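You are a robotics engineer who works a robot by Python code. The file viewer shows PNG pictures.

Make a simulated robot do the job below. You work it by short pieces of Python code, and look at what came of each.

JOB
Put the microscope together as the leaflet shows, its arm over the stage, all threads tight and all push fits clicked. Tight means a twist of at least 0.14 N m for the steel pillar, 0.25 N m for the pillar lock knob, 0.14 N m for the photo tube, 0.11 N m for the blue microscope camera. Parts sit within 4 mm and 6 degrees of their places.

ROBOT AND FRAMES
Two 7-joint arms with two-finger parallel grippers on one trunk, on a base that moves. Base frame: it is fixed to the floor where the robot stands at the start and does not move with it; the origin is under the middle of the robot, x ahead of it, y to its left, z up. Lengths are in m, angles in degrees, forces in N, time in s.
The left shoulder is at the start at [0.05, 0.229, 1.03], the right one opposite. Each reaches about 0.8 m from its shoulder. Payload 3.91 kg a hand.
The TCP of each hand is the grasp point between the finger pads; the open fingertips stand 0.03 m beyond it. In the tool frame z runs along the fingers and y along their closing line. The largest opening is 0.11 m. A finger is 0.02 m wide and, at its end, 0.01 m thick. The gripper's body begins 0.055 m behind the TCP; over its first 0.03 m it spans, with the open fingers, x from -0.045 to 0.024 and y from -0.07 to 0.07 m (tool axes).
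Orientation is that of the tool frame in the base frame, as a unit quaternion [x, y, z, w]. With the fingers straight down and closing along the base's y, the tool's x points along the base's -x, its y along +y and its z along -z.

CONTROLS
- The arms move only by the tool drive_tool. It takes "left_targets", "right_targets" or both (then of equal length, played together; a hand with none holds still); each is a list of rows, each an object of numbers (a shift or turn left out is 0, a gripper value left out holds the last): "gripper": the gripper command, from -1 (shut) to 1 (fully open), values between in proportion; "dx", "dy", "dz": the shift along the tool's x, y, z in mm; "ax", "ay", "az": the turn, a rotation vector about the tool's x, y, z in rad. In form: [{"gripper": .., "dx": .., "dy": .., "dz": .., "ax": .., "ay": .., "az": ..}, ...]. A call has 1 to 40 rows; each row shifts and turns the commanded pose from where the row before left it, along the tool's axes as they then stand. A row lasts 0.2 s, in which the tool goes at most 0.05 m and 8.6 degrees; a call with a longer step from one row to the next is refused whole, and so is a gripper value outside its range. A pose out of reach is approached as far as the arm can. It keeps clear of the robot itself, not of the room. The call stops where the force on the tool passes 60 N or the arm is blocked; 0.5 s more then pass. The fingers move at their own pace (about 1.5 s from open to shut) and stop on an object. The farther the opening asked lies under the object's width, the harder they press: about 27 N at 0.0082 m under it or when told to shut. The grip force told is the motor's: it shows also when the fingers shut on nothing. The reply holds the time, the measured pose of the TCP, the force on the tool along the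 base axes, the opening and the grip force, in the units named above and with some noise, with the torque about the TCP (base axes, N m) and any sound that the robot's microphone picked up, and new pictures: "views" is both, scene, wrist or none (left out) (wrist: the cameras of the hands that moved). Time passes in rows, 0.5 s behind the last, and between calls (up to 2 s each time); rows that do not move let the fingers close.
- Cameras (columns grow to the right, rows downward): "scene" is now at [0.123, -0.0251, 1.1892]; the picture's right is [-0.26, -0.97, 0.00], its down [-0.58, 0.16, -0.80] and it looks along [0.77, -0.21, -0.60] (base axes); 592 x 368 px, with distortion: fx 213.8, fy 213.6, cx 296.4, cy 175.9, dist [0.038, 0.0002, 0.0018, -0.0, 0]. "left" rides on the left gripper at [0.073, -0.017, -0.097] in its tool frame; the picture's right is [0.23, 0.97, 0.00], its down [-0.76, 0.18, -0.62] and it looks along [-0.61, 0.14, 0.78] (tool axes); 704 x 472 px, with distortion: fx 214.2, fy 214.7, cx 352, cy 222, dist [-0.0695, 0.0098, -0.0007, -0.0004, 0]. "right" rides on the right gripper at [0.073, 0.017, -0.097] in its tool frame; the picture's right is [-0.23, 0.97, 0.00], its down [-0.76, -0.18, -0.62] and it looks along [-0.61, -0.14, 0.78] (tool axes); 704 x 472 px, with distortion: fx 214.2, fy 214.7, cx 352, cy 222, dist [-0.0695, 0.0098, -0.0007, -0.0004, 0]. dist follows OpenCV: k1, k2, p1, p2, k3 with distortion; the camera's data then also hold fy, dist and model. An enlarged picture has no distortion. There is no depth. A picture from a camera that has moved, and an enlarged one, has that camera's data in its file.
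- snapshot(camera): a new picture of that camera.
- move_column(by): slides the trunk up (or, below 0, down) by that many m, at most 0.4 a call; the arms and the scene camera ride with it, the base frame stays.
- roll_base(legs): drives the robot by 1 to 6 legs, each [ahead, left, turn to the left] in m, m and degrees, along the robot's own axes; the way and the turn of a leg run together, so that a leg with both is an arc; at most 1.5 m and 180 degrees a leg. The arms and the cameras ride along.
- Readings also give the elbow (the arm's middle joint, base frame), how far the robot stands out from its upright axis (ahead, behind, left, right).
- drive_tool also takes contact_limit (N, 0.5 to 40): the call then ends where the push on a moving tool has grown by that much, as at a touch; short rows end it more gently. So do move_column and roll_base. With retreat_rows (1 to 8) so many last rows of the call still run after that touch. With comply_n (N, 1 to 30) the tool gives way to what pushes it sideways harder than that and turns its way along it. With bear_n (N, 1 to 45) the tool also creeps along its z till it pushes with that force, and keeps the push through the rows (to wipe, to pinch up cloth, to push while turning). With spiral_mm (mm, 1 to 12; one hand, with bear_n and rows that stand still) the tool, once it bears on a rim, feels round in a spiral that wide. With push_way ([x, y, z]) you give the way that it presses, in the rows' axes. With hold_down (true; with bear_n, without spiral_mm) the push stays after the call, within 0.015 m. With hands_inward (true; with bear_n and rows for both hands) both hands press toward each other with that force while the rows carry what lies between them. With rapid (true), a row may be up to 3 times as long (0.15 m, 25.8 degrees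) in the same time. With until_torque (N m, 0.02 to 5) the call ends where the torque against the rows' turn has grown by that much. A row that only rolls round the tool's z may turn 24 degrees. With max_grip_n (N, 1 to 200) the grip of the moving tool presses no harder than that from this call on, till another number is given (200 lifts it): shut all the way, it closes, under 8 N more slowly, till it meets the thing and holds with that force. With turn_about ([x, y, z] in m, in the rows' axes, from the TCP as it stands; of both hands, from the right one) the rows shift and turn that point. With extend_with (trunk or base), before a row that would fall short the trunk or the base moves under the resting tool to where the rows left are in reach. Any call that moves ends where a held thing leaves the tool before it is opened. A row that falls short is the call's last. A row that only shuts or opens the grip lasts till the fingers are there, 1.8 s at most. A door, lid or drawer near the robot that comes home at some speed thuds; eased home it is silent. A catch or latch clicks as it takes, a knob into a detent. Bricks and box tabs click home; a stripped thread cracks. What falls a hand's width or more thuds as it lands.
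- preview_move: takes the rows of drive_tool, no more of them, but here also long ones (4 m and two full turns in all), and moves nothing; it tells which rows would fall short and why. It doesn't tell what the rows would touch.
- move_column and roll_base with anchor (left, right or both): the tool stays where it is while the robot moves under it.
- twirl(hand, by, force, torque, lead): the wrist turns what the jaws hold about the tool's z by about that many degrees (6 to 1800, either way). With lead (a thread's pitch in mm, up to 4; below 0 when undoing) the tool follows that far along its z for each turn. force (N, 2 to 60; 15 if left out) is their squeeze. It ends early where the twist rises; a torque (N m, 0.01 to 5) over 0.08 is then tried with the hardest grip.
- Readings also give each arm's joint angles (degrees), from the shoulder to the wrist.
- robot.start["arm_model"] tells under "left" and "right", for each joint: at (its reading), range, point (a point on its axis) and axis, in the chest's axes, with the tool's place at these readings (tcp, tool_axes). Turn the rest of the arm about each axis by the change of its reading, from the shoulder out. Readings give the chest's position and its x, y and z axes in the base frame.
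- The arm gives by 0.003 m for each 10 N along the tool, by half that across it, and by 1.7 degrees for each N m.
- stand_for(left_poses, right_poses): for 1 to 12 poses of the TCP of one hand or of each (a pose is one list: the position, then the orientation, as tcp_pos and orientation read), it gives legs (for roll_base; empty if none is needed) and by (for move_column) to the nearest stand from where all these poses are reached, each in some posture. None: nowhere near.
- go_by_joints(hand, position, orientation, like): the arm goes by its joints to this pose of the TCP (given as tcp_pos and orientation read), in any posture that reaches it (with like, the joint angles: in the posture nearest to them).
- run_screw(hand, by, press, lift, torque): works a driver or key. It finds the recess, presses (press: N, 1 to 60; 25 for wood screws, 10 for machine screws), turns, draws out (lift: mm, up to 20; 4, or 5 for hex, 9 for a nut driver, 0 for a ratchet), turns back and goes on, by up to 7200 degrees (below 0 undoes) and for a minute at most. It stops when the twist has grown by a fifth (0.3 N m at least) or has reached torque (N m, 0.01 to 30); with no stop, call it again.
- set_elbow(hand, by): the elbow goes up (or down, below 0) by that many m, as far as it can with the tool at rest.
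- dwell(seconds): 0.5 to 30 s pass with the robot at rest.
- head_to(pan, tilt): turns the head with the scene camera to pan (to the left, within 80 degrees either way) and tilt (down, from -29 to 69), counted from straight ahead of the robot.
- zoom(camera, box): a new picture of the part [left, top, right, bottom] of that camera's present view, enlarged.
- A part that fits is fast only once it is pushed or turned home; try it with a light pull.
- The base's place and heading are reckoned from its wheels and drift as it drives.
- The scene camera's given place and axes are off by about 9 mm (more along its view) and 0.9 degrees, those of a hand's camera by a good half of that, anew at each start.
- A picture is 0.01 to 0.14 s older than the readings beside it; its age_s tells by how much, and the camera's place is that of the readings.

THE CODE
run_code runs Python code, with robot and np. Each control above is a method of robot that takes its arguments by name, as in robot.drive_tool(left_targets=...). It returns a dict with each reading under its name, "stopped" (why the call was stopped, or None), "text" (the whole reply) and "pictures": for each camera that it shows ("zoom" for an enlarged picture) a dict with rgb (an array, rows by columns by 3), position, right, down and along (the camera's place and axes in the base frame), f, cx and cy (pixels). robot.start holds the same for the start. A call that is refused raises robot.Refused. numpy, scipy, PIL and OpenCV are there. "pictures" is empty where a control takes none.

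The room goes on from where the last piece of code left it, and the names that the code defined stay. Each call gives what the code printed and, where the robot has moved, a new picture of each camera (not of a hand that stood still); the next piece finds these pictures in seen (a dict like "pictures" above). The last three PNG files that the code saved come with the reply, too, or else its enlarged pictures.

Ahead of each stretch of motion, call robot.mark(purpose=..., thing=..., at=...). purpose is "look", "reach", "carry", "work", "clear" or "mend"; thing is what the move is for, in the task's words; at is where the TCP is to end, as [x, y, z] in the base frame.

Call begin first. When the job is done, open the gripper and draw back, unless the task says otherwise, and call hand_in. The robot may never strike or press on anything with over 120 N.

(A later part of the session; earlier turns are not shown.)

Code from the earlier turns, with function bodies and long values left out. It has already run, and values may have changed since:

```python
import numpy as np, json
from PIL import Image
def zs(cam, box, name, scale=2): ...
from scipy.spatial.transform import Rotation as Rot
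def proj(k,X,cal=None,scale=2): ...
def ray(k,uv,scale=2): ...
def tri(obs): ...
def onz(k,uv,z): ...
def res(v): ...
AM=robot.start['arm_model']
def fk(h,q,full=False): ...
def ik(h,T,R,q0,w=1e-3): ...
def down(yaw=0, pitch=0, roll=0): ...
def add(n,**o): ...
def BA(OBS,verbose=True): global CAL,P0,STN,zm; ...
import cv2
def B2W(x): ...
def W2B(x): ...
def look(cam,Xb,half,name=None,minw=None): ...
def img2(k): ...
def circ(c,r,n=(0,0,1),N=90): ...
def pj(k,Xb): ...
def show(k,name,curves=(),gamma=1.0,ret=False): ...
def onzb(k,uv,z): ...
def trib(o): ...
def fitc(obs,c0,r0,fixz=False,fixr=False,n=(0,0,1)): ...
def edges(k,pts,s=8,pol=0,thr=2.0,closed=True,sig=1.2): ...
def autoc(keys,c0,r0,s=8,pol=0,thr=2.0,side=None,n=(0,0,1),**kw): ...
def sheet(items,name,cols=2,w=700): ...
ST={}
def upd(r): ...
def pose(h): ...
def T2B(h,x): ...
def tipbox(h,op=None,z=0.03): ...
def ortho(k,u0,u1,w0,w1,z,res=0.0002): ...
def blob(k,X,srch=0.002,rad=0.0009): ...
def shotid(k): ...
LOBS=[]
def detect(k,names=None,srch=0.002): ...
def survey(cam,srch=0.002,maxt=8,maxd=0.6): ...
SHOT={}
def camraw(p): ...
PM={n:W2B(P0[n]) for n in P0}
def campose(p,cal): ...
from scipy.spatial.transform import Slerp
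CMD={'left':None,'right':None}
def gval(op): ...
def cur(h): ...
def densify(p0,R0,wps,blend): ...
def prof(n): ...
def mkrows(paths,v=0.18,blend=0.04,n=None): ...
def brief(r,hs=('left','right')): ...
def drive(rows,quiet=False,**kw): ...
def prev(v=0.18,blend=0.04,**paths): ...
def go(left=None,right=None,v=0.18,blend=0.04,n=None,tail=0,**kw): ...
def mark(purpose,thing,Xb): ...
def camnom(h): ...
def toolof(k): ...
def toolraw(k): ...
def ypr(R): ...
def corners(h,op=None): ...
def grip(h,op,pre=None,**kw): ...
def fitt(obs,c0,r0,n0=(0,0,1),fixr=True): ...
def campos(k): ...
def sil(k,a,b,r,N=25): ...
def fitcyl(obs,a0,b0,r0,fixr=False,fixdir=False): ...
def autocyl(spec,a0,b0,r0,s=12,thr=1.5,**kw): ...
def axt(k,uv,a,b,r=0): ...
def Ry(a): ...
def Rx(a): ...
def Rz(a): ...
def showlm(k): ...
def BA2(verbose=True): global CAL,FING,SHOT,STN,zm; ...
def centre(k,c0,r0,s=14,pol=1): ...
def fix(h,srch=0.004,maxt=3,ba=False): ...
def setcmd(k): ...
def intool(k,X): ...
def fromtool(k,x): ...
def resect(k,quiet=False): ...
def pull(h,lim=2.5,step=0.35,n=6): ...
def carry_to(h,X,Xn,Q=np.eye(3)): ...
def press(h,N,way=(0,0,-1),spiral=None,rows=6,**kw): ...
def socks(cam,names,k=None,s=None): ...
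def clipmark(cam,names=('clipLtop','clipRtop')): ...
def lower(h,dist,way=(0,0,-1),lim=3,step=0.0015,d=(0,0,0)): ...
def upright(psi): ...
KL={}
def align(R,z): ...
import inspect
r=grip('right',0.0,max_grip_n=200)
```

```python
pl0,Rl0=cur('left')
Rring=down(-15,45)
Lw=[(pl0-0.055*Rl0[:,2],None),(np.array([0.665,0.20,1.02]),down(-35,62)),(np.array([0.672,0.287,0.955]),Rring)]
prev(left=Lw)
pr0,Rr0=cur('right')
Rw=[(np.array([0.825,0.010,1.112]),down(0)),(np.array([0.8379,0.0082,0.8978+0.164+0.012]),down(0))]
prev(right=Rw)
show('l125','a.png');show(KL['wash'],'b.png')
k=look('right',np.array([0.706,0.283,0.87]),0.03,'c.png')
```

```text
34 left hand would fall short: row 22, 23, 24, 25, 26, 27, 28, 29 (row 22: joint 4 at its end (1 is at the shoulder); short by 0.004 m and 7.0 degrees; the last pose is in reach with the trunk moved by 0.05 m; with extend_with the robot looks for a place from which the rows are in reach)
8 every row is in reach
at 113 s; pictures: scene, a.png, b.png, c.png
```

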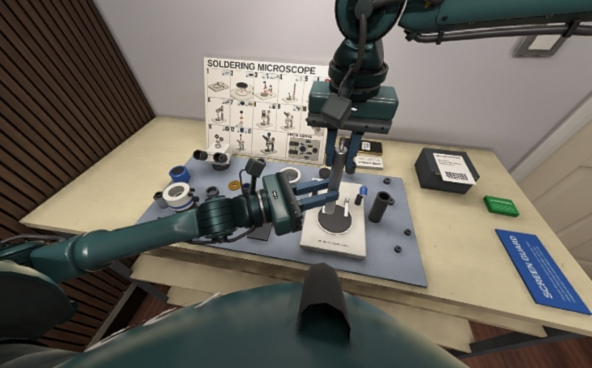

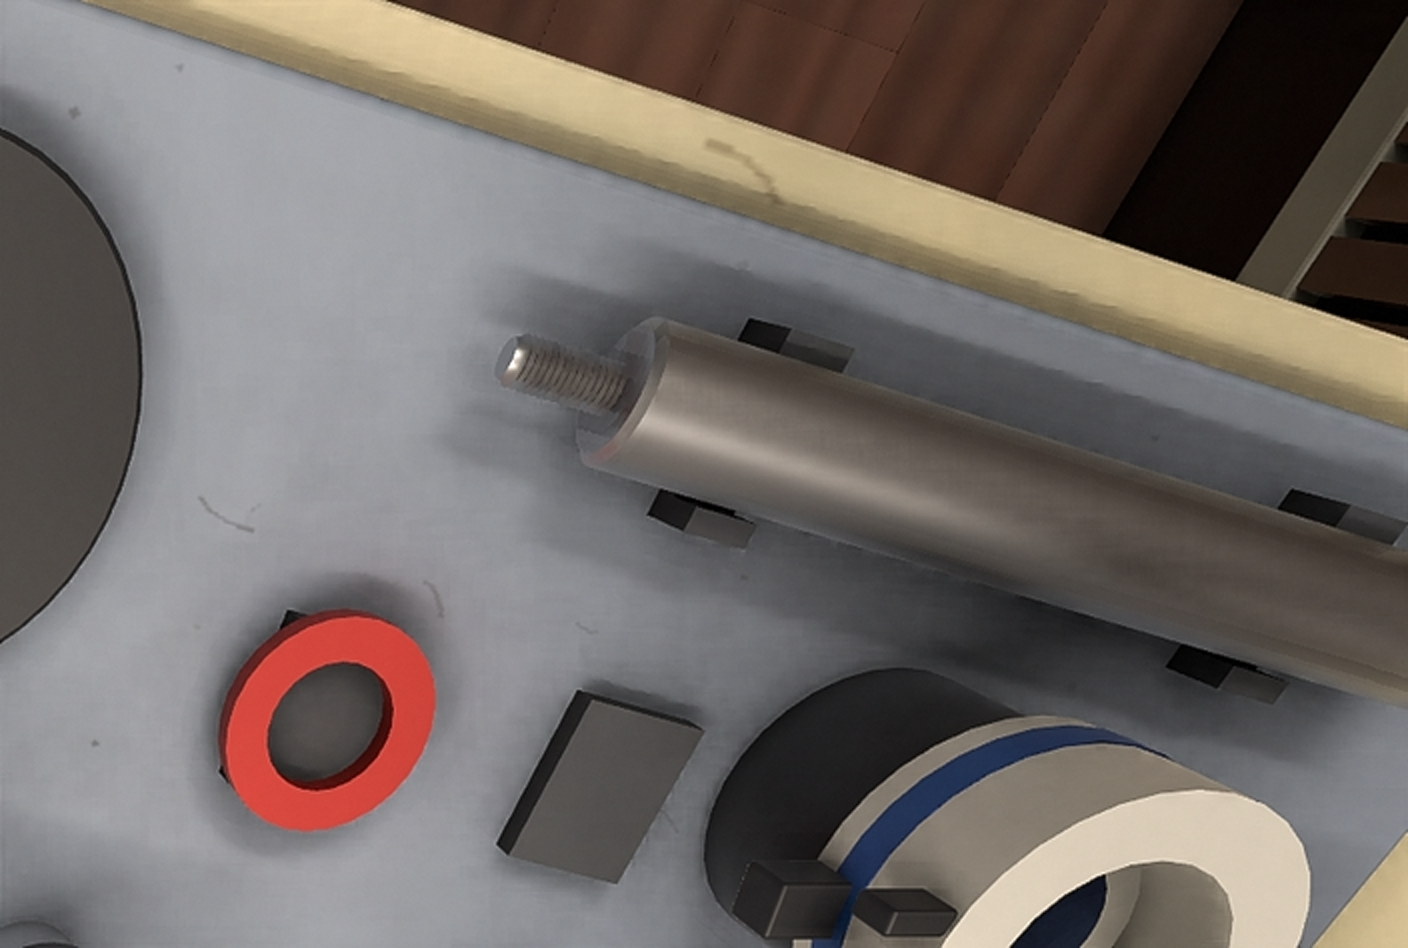

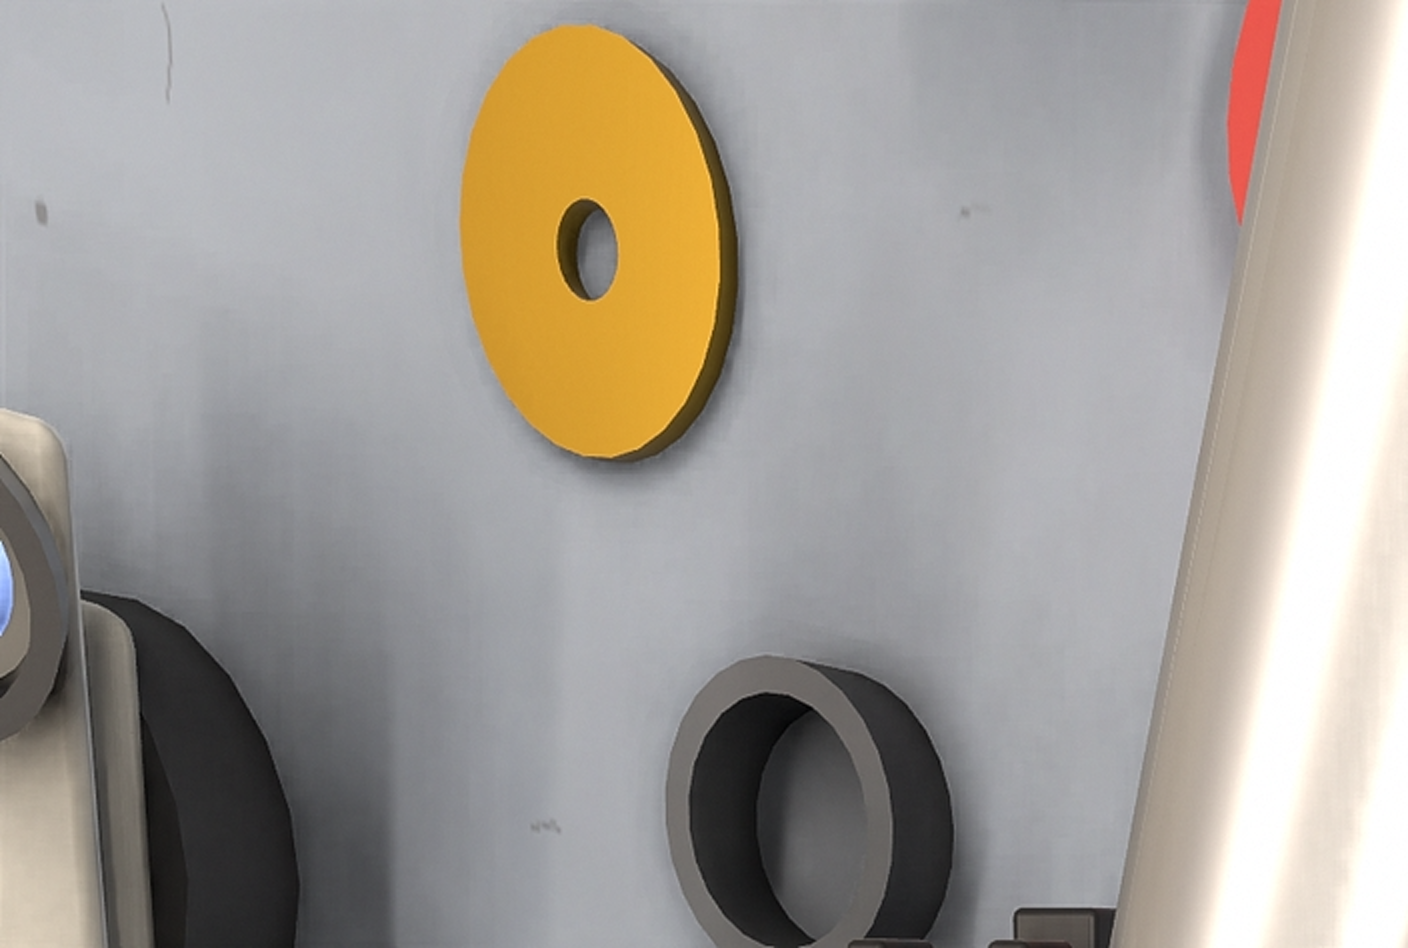

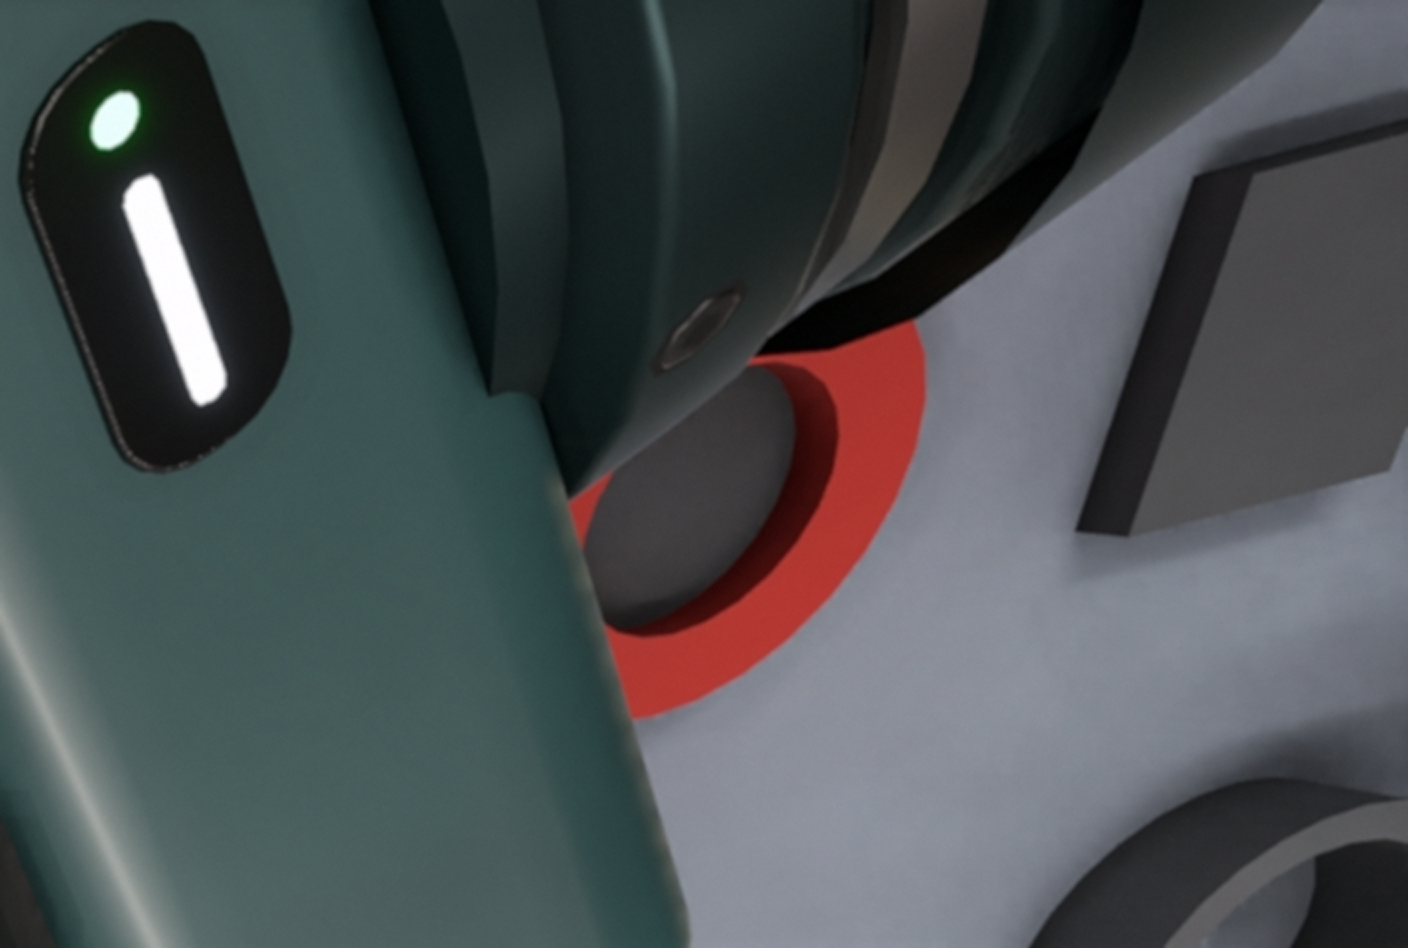

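```python
print({k:v for k,v in ST.items() if 'stand' in k or 'chest' in k or 'trunk' in k or 'robot' in k})
print(AM['left'].keys() if isinstance(AM['left'],dict) else AM['left'])
Rring=down(20,45)
for mid in (np.array([0.735,0.21,1.04]),):
    Lw=[(pl0-0.055*Rl0[:,2],None),(mid,None),(np.array([0.692,0.278,0.93]),Rring)]
    Rs=Slerp([0,1],Rot.from_matrix(np.array([Rl0,Rring])));print(np.degrees(Rot.from_matrix(Rl0.T@Rring).as_rotvec()))
    Lw[1]=(mid,Rs(0.6).as_matrix())
    prev(left=Lw)
    for t in np.linspace(0,1,6): print(np.round(Rs(t).as_matrix()[:,0],2),np.round(Rs(t).as_matrix()[:,2],2))
kk=look('right',np.array([0.706,0.283,0.87]),0.03)
c,r,e,o=autoc(['l125',kk],(0.706,0.283,0.875),0.0115,s=14,side={'*':'near'});print(c,r,e)
show('l125','a.png',[circ(c,r),circ(c,0.019),circ(c-[0,0,0.005],0.019),circ(c-[0,0,0.005],r)])
```

```text
{'trunk travel left (down, up)': [-0.408, 0.095], 'robot x, y, heading': [0.3104, -0.0374, -14.2], 'stands out': [0.441, 0.295, 0.514, 0.366], 'chest position': [0.3076, -0.0377, 1.189], 'chest axes': [[0.9696, -0.2447, -0.0003], [0.2447, 0.9696, 0.0], [0.0003, -0.0001, 1.0]]}
dict_keys(['at', 'range', 'point', 'axis', 'slides', 'tcp', 'tool_axes'])
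[-45.406  -94.2242 108.4793]
27 every row is in reach
[-0.01 -0.    1.  ] [ 0.47 -0.88  0.  ]
[-0.21 -0.44  0.87] [ 0.36 -0.87 -0.34]
[-0.44 -0.72  0.54] [ 0.33 -0.68 -0.65]
[-0.61 -0.79  0.08] [ 0.38 -0.38 -0.84]
[-0.7  -0.61 -0.38] [ 0.5  -0.04 -0.86]
[-0.66 -0.24 -0.71] [ 0.66  0.24 -0.71]
[0.7065 0.2824 0.8765] 0.011291241339158464 0.1665221625795475
at 113 s; pictures: scene, a.png
```

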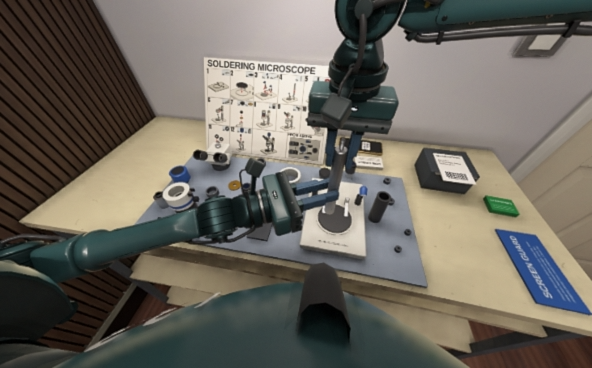

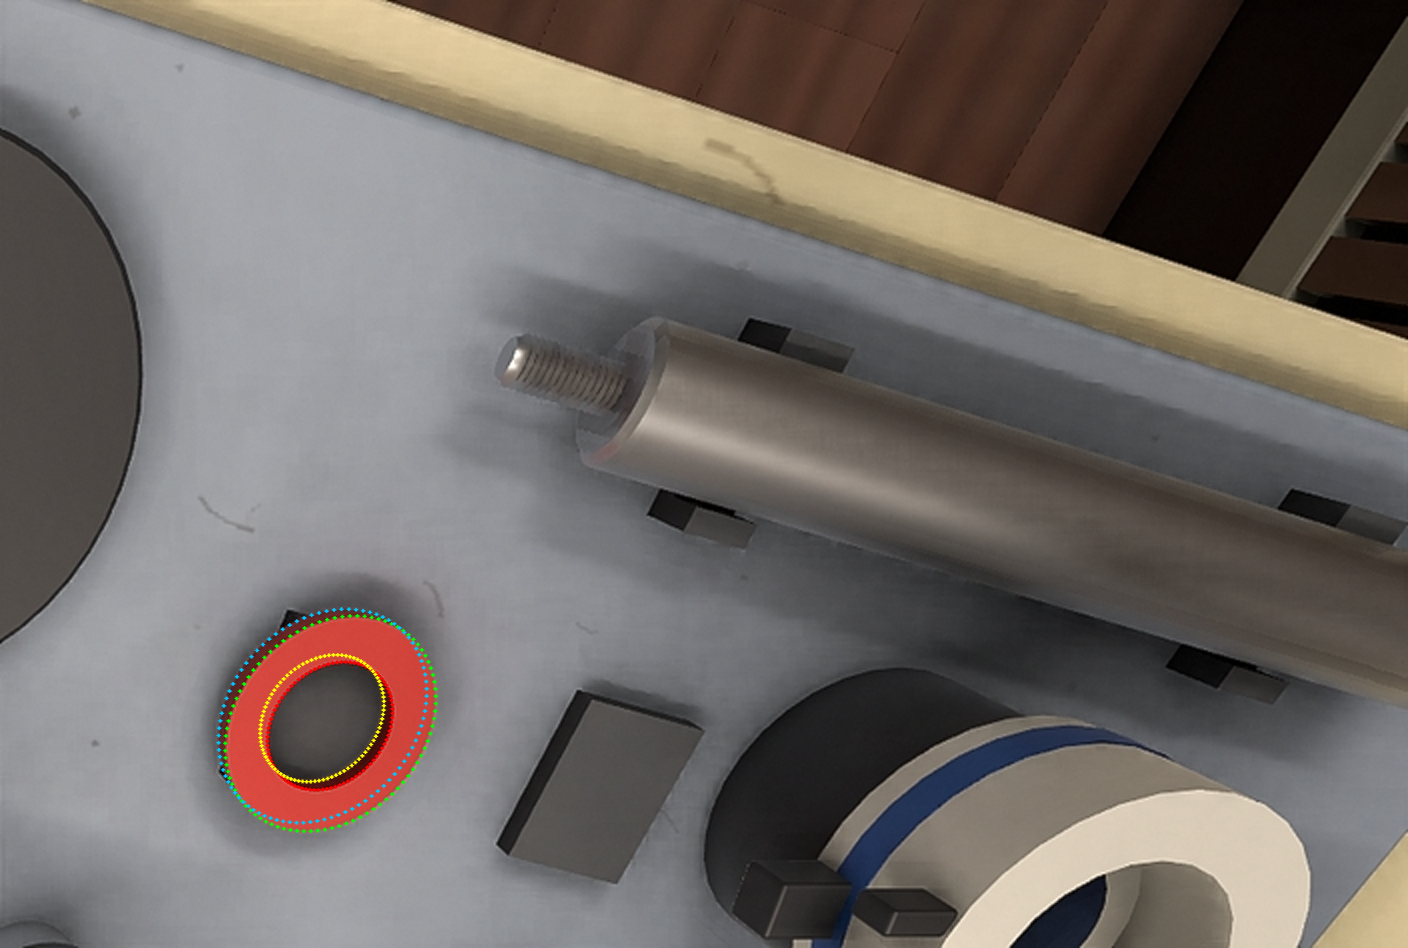

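```python
RING=c.copy()
mark('clear','steel pillar',pl0-0.05*Rl0[:,2])
r=grip('left',0.05)
r=go(left=[(pl0-0.045*Rl0[:,2],None)],n=3)
CMD['left']=(pl0-0.045*Rl0[:,2],Rl0)
print(np.round(W2B(ST['right_contact_force']),1),ST['right_opening'])
Lw=[(np.array([0.735,0.21,1.04]),Rs(0.6).as_matrix(),0.056),(np.array([0.692,0.278,0.93]),Rring)]
Rw=[(np.array([0.825,0.010,1.112]),down(0)),(np.array([0.8379,0.0082,0.8978+0.164+0.012]),down(0))]
prev(left=Lw,right=Rw)
```

```text
t=113.5 stopped=None
 left p=[0.6897 0.0505 1.0244] ypr=[ 35.39 -89.53 -82.63] F=[ 0.3 -0.3  0.5] T=[-0.   -0.02  0.01] op=0.0505 g=0.1 q=[29, 47, -60, 129, -165, 9, 33]
 left_mean force: [0.07, -0.08, -1.34] | right_mean force: [0.32, -0.01, -0.16] | left joints allow a turn about the tool's z of: [200.0, -220.0]
t=114.6 stopped=None
 left p=[0.6678 0.0903 1.0248] ypr=[ 44.57 -89.56 -73.49] F=[-0.1 -0.5  0. ] T=[0.02 0.01 0.  ] op=0.0505 g=0.2 q=[21, 56, -54, 134, -156, 4, 24]
 left joints allow a turn about the tool's z of: [200.0, -220.0]
  err left [-0.9  1.5 -0.6] [0.18 0.08 0.01] rows 3
[ 0.4 -0.6  0.9] 0.0215
25 every row is in reach
at 115 s; pictures: scene, left
```

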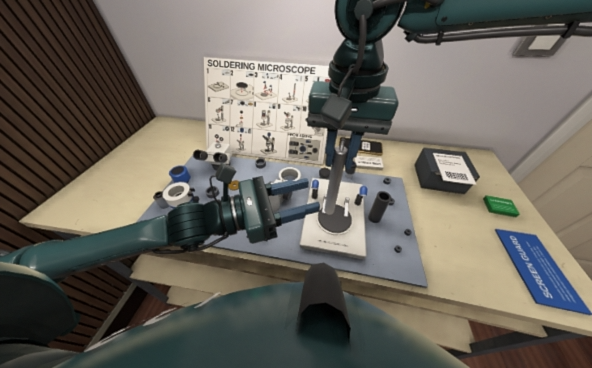

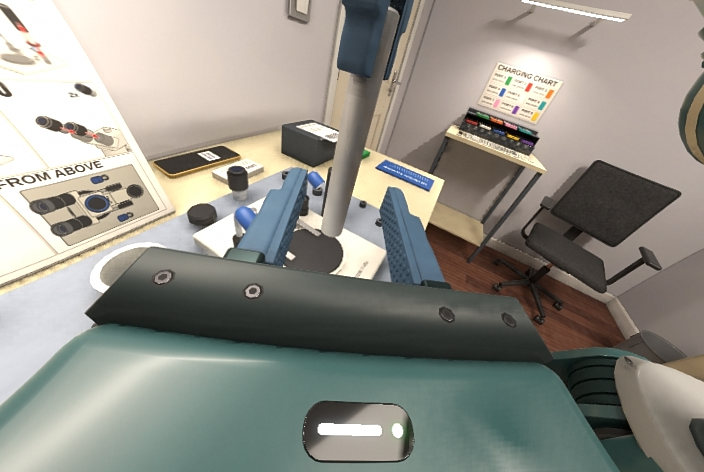

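```python
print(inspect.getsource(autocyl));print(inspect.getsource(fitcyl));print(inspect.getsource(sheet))
kr=fix('right');kl=fix('left');ks=survey('scene',srch=0.004,maxt=3);resect(ks[0])
top=fromtool(kr,[0,0.0005,-0.006]);bot=fromtool(kr,[0.0004,0,0.164])
KP=[look('left',bot+[0,0,0.03],0.04),look('left',top-[0,0,0.02],0.04),look('scene',bot+[0,0,0.02],0.04),look('scene',top,0.04),look('right',bot+[0,0,0.03],0.03)]
ims=[show(k,None,[circ(top,0.011),circ(bot,0.011),sil(k,top,bot,0.011)],ret=True) for k in KP]
ims=[cv2.resize(i,(704,460),interpolation=cv2.INTER_AREA) for i in ims]+[np.zeros((460,704,3),np.uint8)]
Image.fromarray(np.vstack([np.hstack(ims[0:2]),np.hstack(ims[2:4]),np.hstack(ims[4:6])])).save('a.png')
```

```text
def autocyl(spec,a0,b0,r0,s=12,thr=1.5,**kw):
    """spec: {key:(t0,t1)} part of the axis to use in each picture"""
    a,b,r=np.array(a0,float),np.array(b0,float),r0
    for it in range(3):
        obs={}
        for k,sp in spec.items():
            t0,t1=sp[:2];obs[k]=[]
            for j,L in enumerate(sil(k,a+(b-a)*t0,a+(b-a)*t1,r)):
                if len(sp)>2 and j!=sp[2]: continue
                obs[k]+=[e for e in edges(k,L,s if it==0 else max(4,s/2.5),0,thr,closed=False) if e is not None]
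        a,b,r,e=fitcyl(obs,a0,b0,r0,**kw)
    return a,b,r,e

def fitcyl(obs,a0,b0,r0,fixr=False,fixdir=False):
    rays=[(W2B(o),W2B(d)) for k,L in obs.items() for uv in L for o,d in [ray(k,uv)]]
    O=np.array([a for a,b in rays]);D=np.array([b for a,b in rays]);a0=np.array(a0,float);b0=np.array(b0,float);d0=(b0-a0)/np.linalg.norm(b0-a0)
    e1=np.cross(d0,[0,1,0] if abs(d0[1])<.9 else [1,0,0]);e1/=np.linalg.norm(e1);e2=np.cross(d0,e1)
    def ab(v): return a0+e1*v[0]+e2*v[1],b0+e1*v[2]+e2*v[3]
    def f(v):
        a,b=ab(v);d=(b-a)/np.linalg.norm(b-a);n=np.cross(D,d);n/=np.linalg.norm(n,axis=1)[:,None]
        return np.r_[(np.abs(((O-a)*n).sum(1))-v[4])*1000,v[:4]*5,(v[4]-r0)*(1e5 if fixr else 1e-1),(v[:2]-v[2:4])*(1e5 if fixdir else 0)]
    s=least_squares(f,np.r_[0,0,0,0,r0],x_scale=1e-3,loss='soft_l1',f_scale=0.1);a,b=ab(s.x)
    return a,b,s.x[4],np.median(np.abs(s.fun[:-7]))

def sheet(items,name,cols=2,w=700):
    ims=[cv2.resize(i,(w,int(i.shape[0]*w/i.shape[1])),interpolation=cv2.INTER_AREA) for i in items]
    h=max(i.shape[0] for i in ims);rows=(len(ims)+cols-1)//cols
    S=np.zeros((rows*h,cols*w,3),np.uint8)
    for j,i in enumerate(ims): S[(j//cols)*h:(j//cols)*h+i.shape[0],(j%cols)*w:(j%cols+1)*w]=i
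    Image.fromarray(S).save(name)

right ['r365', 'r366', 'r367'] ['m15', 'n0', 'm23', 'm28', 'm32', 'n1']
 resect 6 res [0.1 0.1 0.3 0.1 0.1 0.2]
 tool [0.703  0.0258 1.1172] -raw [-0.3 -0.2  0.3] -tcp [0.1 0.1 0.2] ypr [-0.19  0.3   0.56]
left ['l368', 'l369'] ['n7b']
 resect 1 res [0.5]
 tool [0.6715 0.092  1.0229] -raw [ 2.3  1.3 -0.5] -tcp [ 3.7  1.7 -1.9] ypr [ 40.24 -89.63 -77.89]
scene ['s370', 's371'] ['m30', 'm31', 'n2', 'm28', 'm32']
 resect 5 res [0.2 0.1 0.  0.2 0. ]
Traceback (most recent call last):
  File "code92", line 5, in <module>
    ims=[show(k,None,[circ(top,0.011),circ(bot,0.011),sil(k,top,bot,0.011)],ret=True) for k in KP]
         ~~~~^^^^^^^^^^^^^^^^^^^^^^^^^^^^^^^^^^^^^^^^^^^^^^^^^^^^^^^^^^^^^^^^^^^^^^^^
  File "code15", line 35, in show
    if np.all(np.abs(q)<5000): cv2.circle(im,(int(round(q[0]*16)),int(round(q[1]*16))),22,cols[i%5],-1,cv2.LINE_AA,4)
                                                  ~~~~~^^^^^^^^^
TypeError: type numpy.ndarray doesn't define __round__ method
at 115 s; pictures: 633_zoom.png, 635_zoom.png, 637_zoom.png
```

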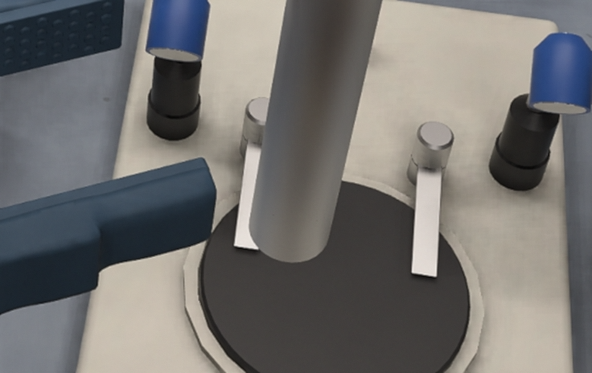

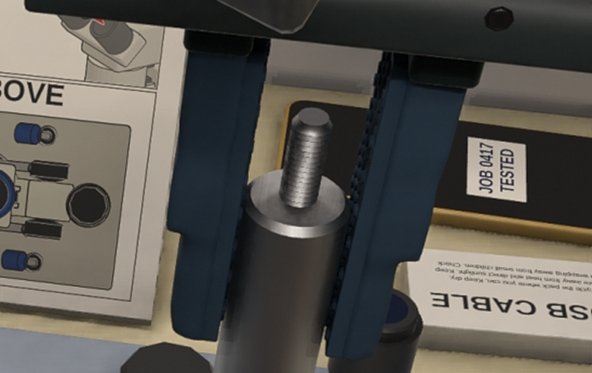

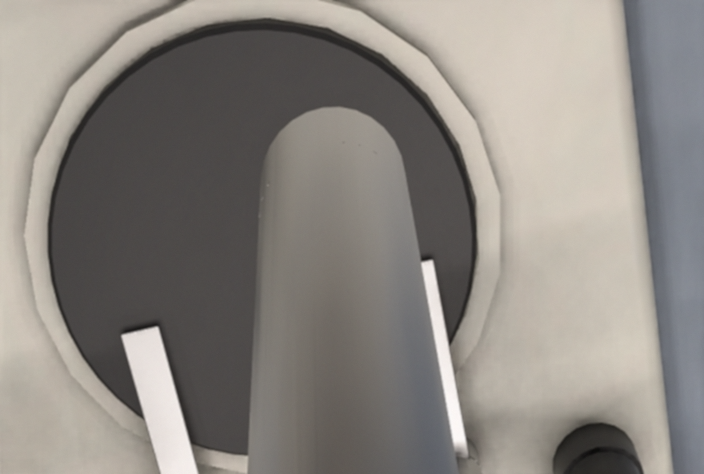

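```python
LOBS[:]=[o for o in LOBS if shotid(o[1])!=shotid(kl)];SHOT.pop(shotid(kl),None);CMD['left']=(pl0-0.045*Rl0[:,2],Rl0)
cb,rb,e,o=autoc([KP[0],KP[2],KP[4]],bot,0.011,s=20,side={'*':'near'},fixr=True);print(cb,e,intool(kr,cb))
cb2,rb,e,o=autoc([KP[2],KP[4]],bot,0.011,s=20,side={'*':'near'},fixr=True);print(cb2,e,intool(kr,cb2))
sheet([show(k,None,[circ(top,0.011),circ(cb2,0.011),*sil(k,top,cb2,0.011)],ret=True) for k in KP],'a.png')
```

```text
[0.7028 0.027  0.9536] 0.16039618256734703 [ 0.0011 -0.0004  0.1635]
[0.7028 0.027  0.9536] 0.1397507465861584 [ 0.0011 -0.0004  0.1635]
at 115 s; pictures: a.png
```

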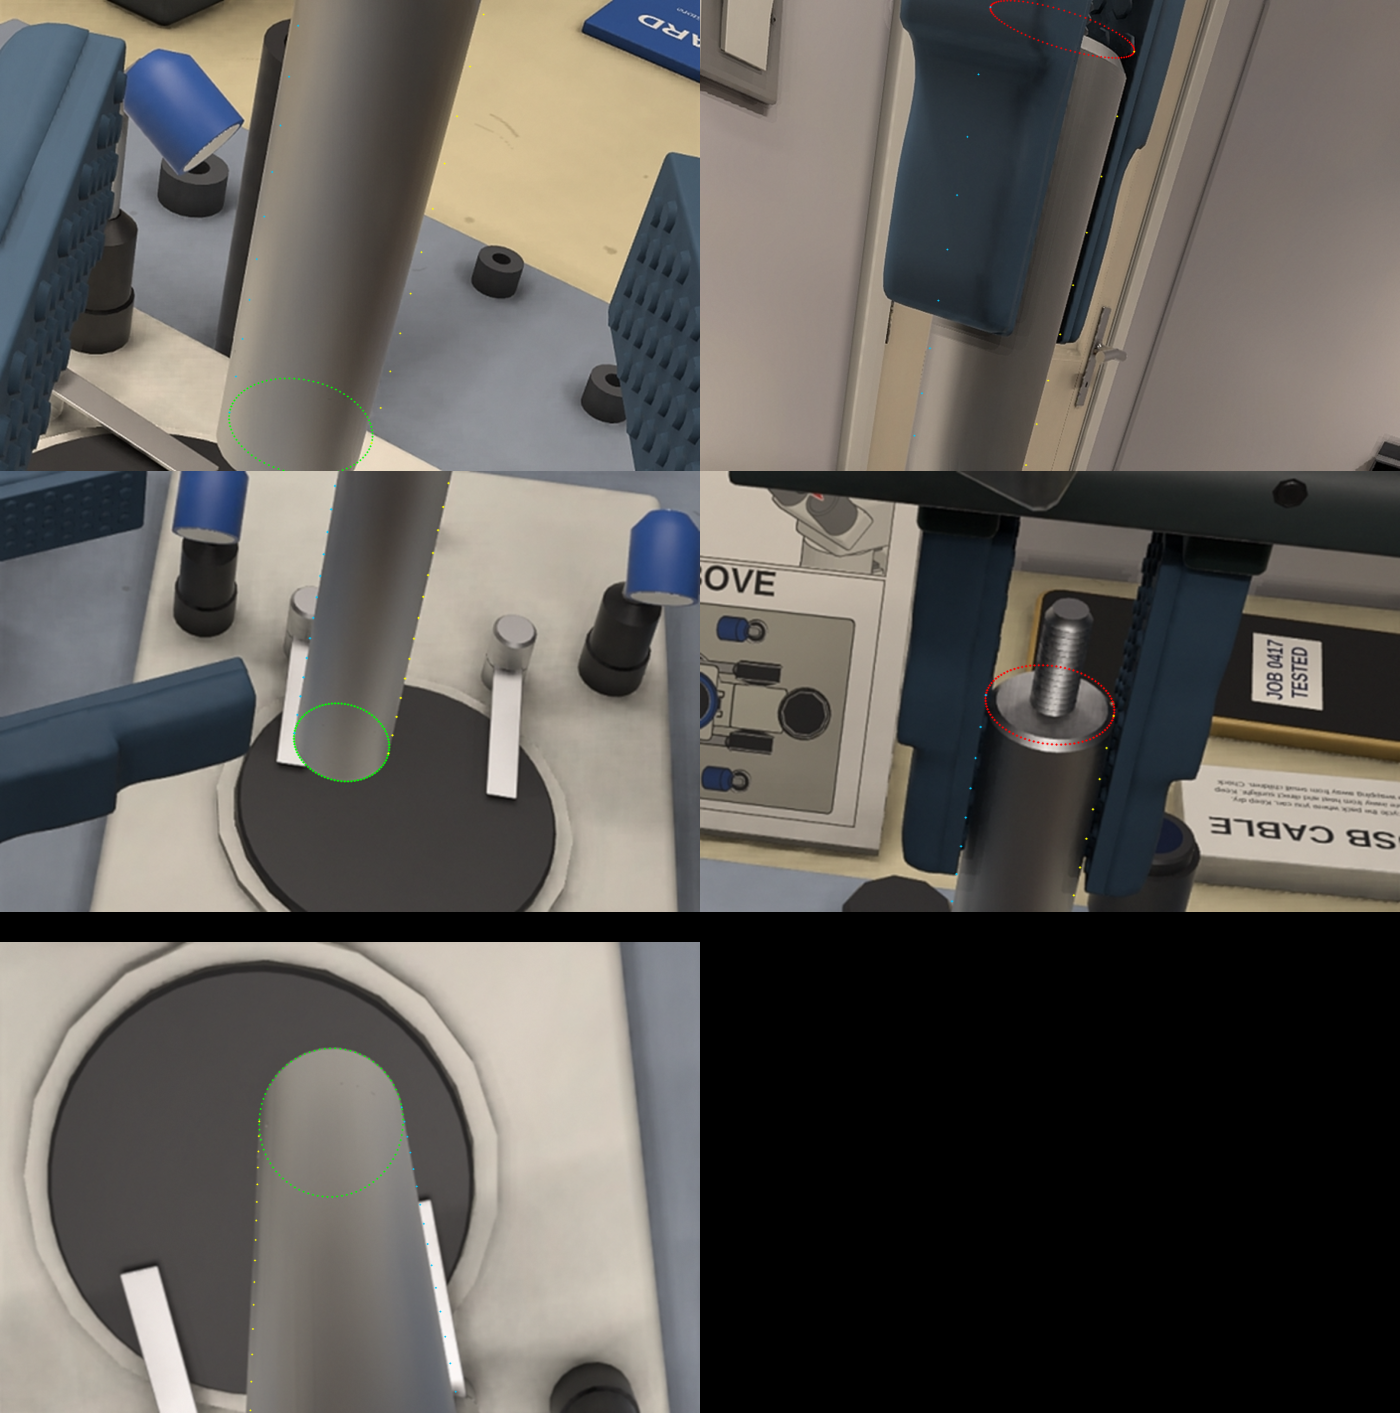

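```python
footT=intool(kr,cb2);topT=np.array([0.0,0.0003,-0.0055])
axp=(footT-topT)/np.linalg.norm(footT-topT)
Rp=align(down(0)@Rot.from_rotvec(np.cross([0,0,1],axp)).as_matrix(),[0,0,-1])@Rot.from_rotvec(-np.cross([0,0,1],axp)).as_matrix()
print(ypr(Rp),Rp@axp)
STUD=PM['studtop'].copy();print(STUD)
pend=STUD+[0,0,0.008]-Rp@footT
mark('carry','steel pillar',pend)
Lw=[(np.array([0.735,0.21,1.04]),Rs(0.6).as_matrix(),0.056),(np.array([0.692,0.278,0.93]),Rring)]
Rw=[(np.array([0.828,0.010,1.112]),Rp),(pend,Rp)]
r=go(left=Lw,right=Rw)
kr=fix('right');ft=fromtool(kr,footT);print('foot',ft,(ft-STUD)*1000)
ks=survey('scene',srch=0.004,maxt=3);resect(ks[0])
KP=[look('scene',STUD+[0,0,0.005],0.02),look('right',STUD+[0,0,0.005],0.02),look('left',STUD+[0,0,0.005],0.02)]
sheet([show(k,None,[circ(ft,0.011),circ(STUD,0.005),circ(STUD*[1,1,0]+[0,0,0.882],0.005)],ret=True) for k in KP],'a.png')
```

```text
[-0.    0.37  0.22] [-0. -0. -1.]
[0.8379 0.0082 0.8978]
t=121.2 stopped=None
 left p=[0.6908 0.2806 0.9298] ypr=[20.31 44.96 -0.09] F=[-0.6  0.5 -0.1] T=[-0.    0.04  0.02] op=0.0564 g=0.0 q=[83, 56, -115, 140, -159, 91, -66]
 right p=[0.837  0.0089 1.0706] ypr=[-0.13  0.36 -0.07] F=[-0.4 -0.5  0.4] T=[-0.   -0.03  0.  ] op=0.0215 g=26.6 q=[109, 12, -107, 71, -69, 84, -124]
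 left joints allow a turn about the tool's z of: [130.0, -250.0] | right joints allow a turn about the tool's z of: [310.0, -50.0]
  err left [-1.2  2.6 -0.2] [-0.07  0.01  0.24] rows 25
  err right [-0.9  1.   1.2] [-0.29  0.01 -0.13] rows 25
right ['r377', 'r378', 'r379'] ['m1', 'm15', 'm40', 'm0', 'm3', 'n5', 'm28']
 resect 7 res [0.2 0.6 0.4 0.3 0.8 0.3 0.6]
 tool [0.8365 0.0092 1.0711] -raw [ 1.6  0.6 -0.5] -tcp [-0.5  0.3  0.5] ypr [-0.1   0.35  0.02]
foot [0.8364 0.0089 0.9076] [-1.4827  0.7118  9.7526]
scene ['s380', 's381'] ['m23', 'm24', 'm30', 'm31', 'n2', 'm28', 'm32']
 resect 7 res [0.3 0.  0.1 0.1 0.1 0.3 0. ]
Traceback (most recent call last):
  File "code94", line 13, in <module>
    KP=[look('scene',STUD+[0,0,0.005],0.02),look('right',STUD+[0,0,0.005],0.02),look('left',STUD+[0,0,0.005],0.02)]
                                                                                ~~~~^^^^^^^^^^^^^^^^^^^^^^^^^^^^^^
  File "code15", line 19, in look
    Z[k]=robot.zoom(camera=cam,box=[int(round(b)) for b in box])['pictures']['zoom']
         ~~~~~~~~~~^^^^^^^^^^^^^^^^^^^^^^^^^^^^^^^^^^^^^^^^^^^^^
Refused: -70 is not a number from 0 to 704
at 121 s; pictures: scene, right, left, 645_zoom.png, 647_zoom.png, 649_zoom.png
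```

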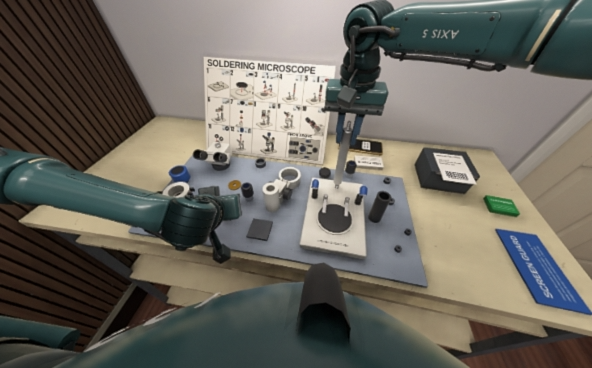

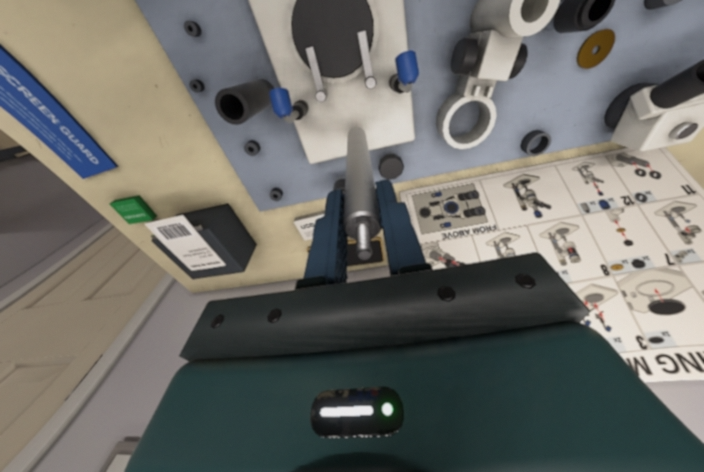

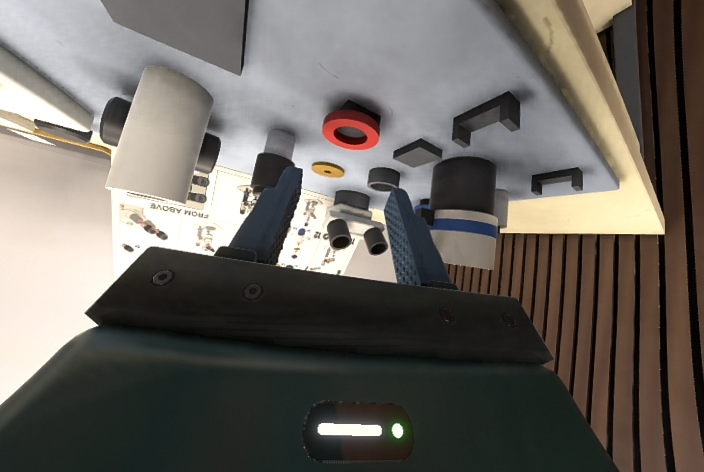

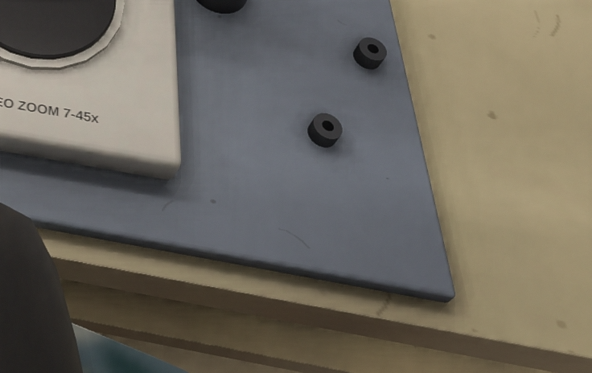

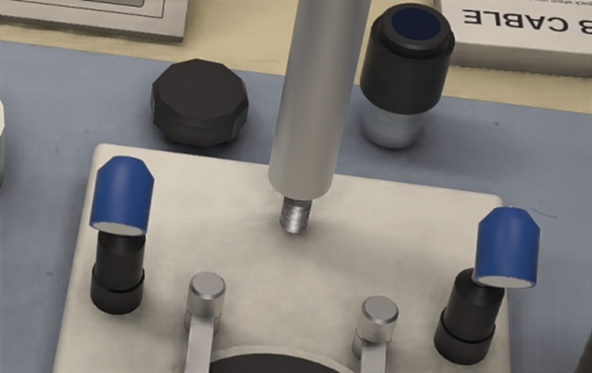

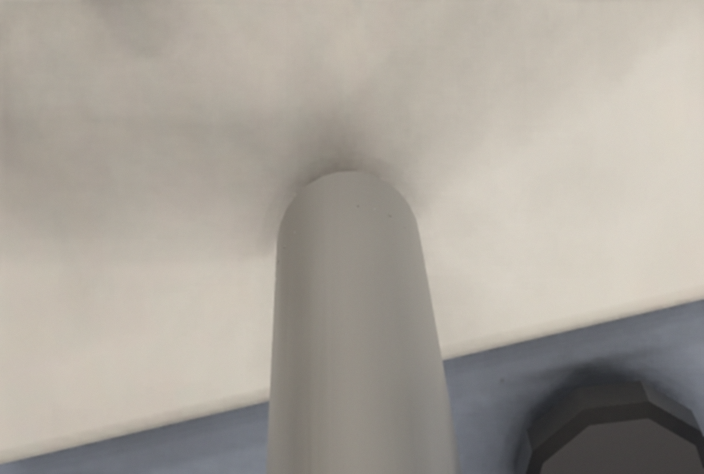

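```python
KP=[look('scene',STUD+[0,0,0.005],0.02),look('right',STUD+[0,0,0.005],0.02)]
cb,rb,e,o=autoc(KP,ft,0.011,s=10,side={'*':'near'},fixr=True);print(cb,e,intool(kr,cb),(cb-STUD)*1000)
im=show(KP[0],None,[circ(cb,0.011),circ(STUD,0.005),circ(STUD*[1,1,0]+[0,0,0.882],0.005)],ret=True)
q=pj(KP[0],STUD).astype(int);Image.fromarray(cv2.resize(im[q[1]-150:q[1]+150,q[0]-200:q[0]+200],None,fx=3,fy=3,interpolation=cv2.INTER_CUBIC)).save('a.png')
```

```text
[0.8363 0.0089 0.9079] 0.093570290083655 [ 0.0011 -0.0004  0.1632] [-1.5392  0.6888 10.0434]
at 121 s; pictures: a.png
```

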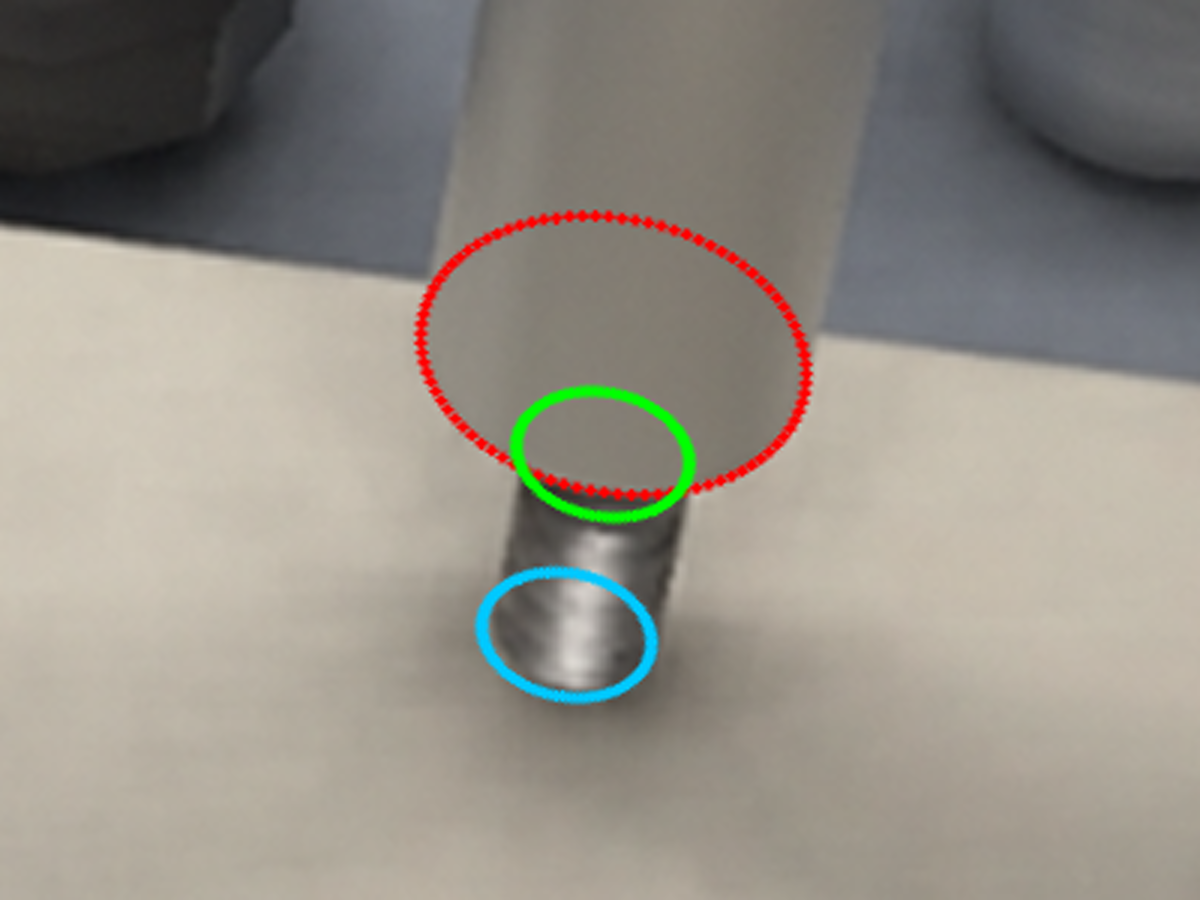

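```python
mark('carry','steel pillar',pend-[0,0,0.012])
r=lower('right',0.024,lim=3,step=0.002,d=(0.0015,-0.0006,0))
kr=fix('right');ft=fromtool(kr,footT);print('foot',ft,(ft-STUD)*1000)
KP=[look('scene',STUD+[0,0,0.005],0.02),look('right',STUD+[0,0,0.005],0.02)]
cb,rb,e,o=autoc(KP,ft,0.011,s=10,side={'*':'near'},fixr=True);print(cb,e,intool(kr,cb),(cb-STUD)*1000)
im=show(KP[0],None,[circ(cb,0.011),circ(STUD*[1,1,0]+[0,0,0.882],0.005)],ret=True)
q=pj(KP[0],STUD).astype(int);Image.fromarray(cv2.resize(im[q[1]-150:q[1]+150,q[0]-200:q[0]+200],None,fx=3,fy=3,interpolation=cv2.INTER_CUBIC)).save('a.png')
```

```text
t=123.9 stopped=stopped in row 11 (right hand): the force on the tool changed by as much as was asked; the commanded pose now lies on the row's line, as far along as the tool got
 right p=[0.8408 0.0063 1.0516] ypr=[-0.24  0.36 -0.07] F=[ 2.3 -0.1 -1. ] T=[-0.02  0.04 -0.02] op=0.0215 g=27.2 q=[108, 12, -108, 71, -69, 82, -124]
 right joints allow a turn about the tool's z of: [310.0, -50.0] | stopped in row 11 (right hand): the force on the tool changed by as much as was asked; the commanded pose now lies on the row's line, as far along as the tool got
  went mm 19.5
right ['r387', 'r388', 'r389'] ['m0', 'n5', 'm1', 'm15', 'm28']
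 resect 5 res [0.3 0.1 0.2 0.3 0.1]
 tool [0.8388 0.0081 1.0514] -raw [0.5 0.2 1.3] -tcp [-2.   1.8 -0.2] ypr [-0.17  0.39  0.01]
foot [0.8388 0.0078 0.8879] [ 0.9854 -0.4049 -9.9458]
[0.8378 0.008  0.8889] 0.1039701473044171 [ 0.0021 -0.0001  0.1625] [-0.0831 -0.1758 -8.9221]
at 124 s; pictures: scene, right, a.png
```

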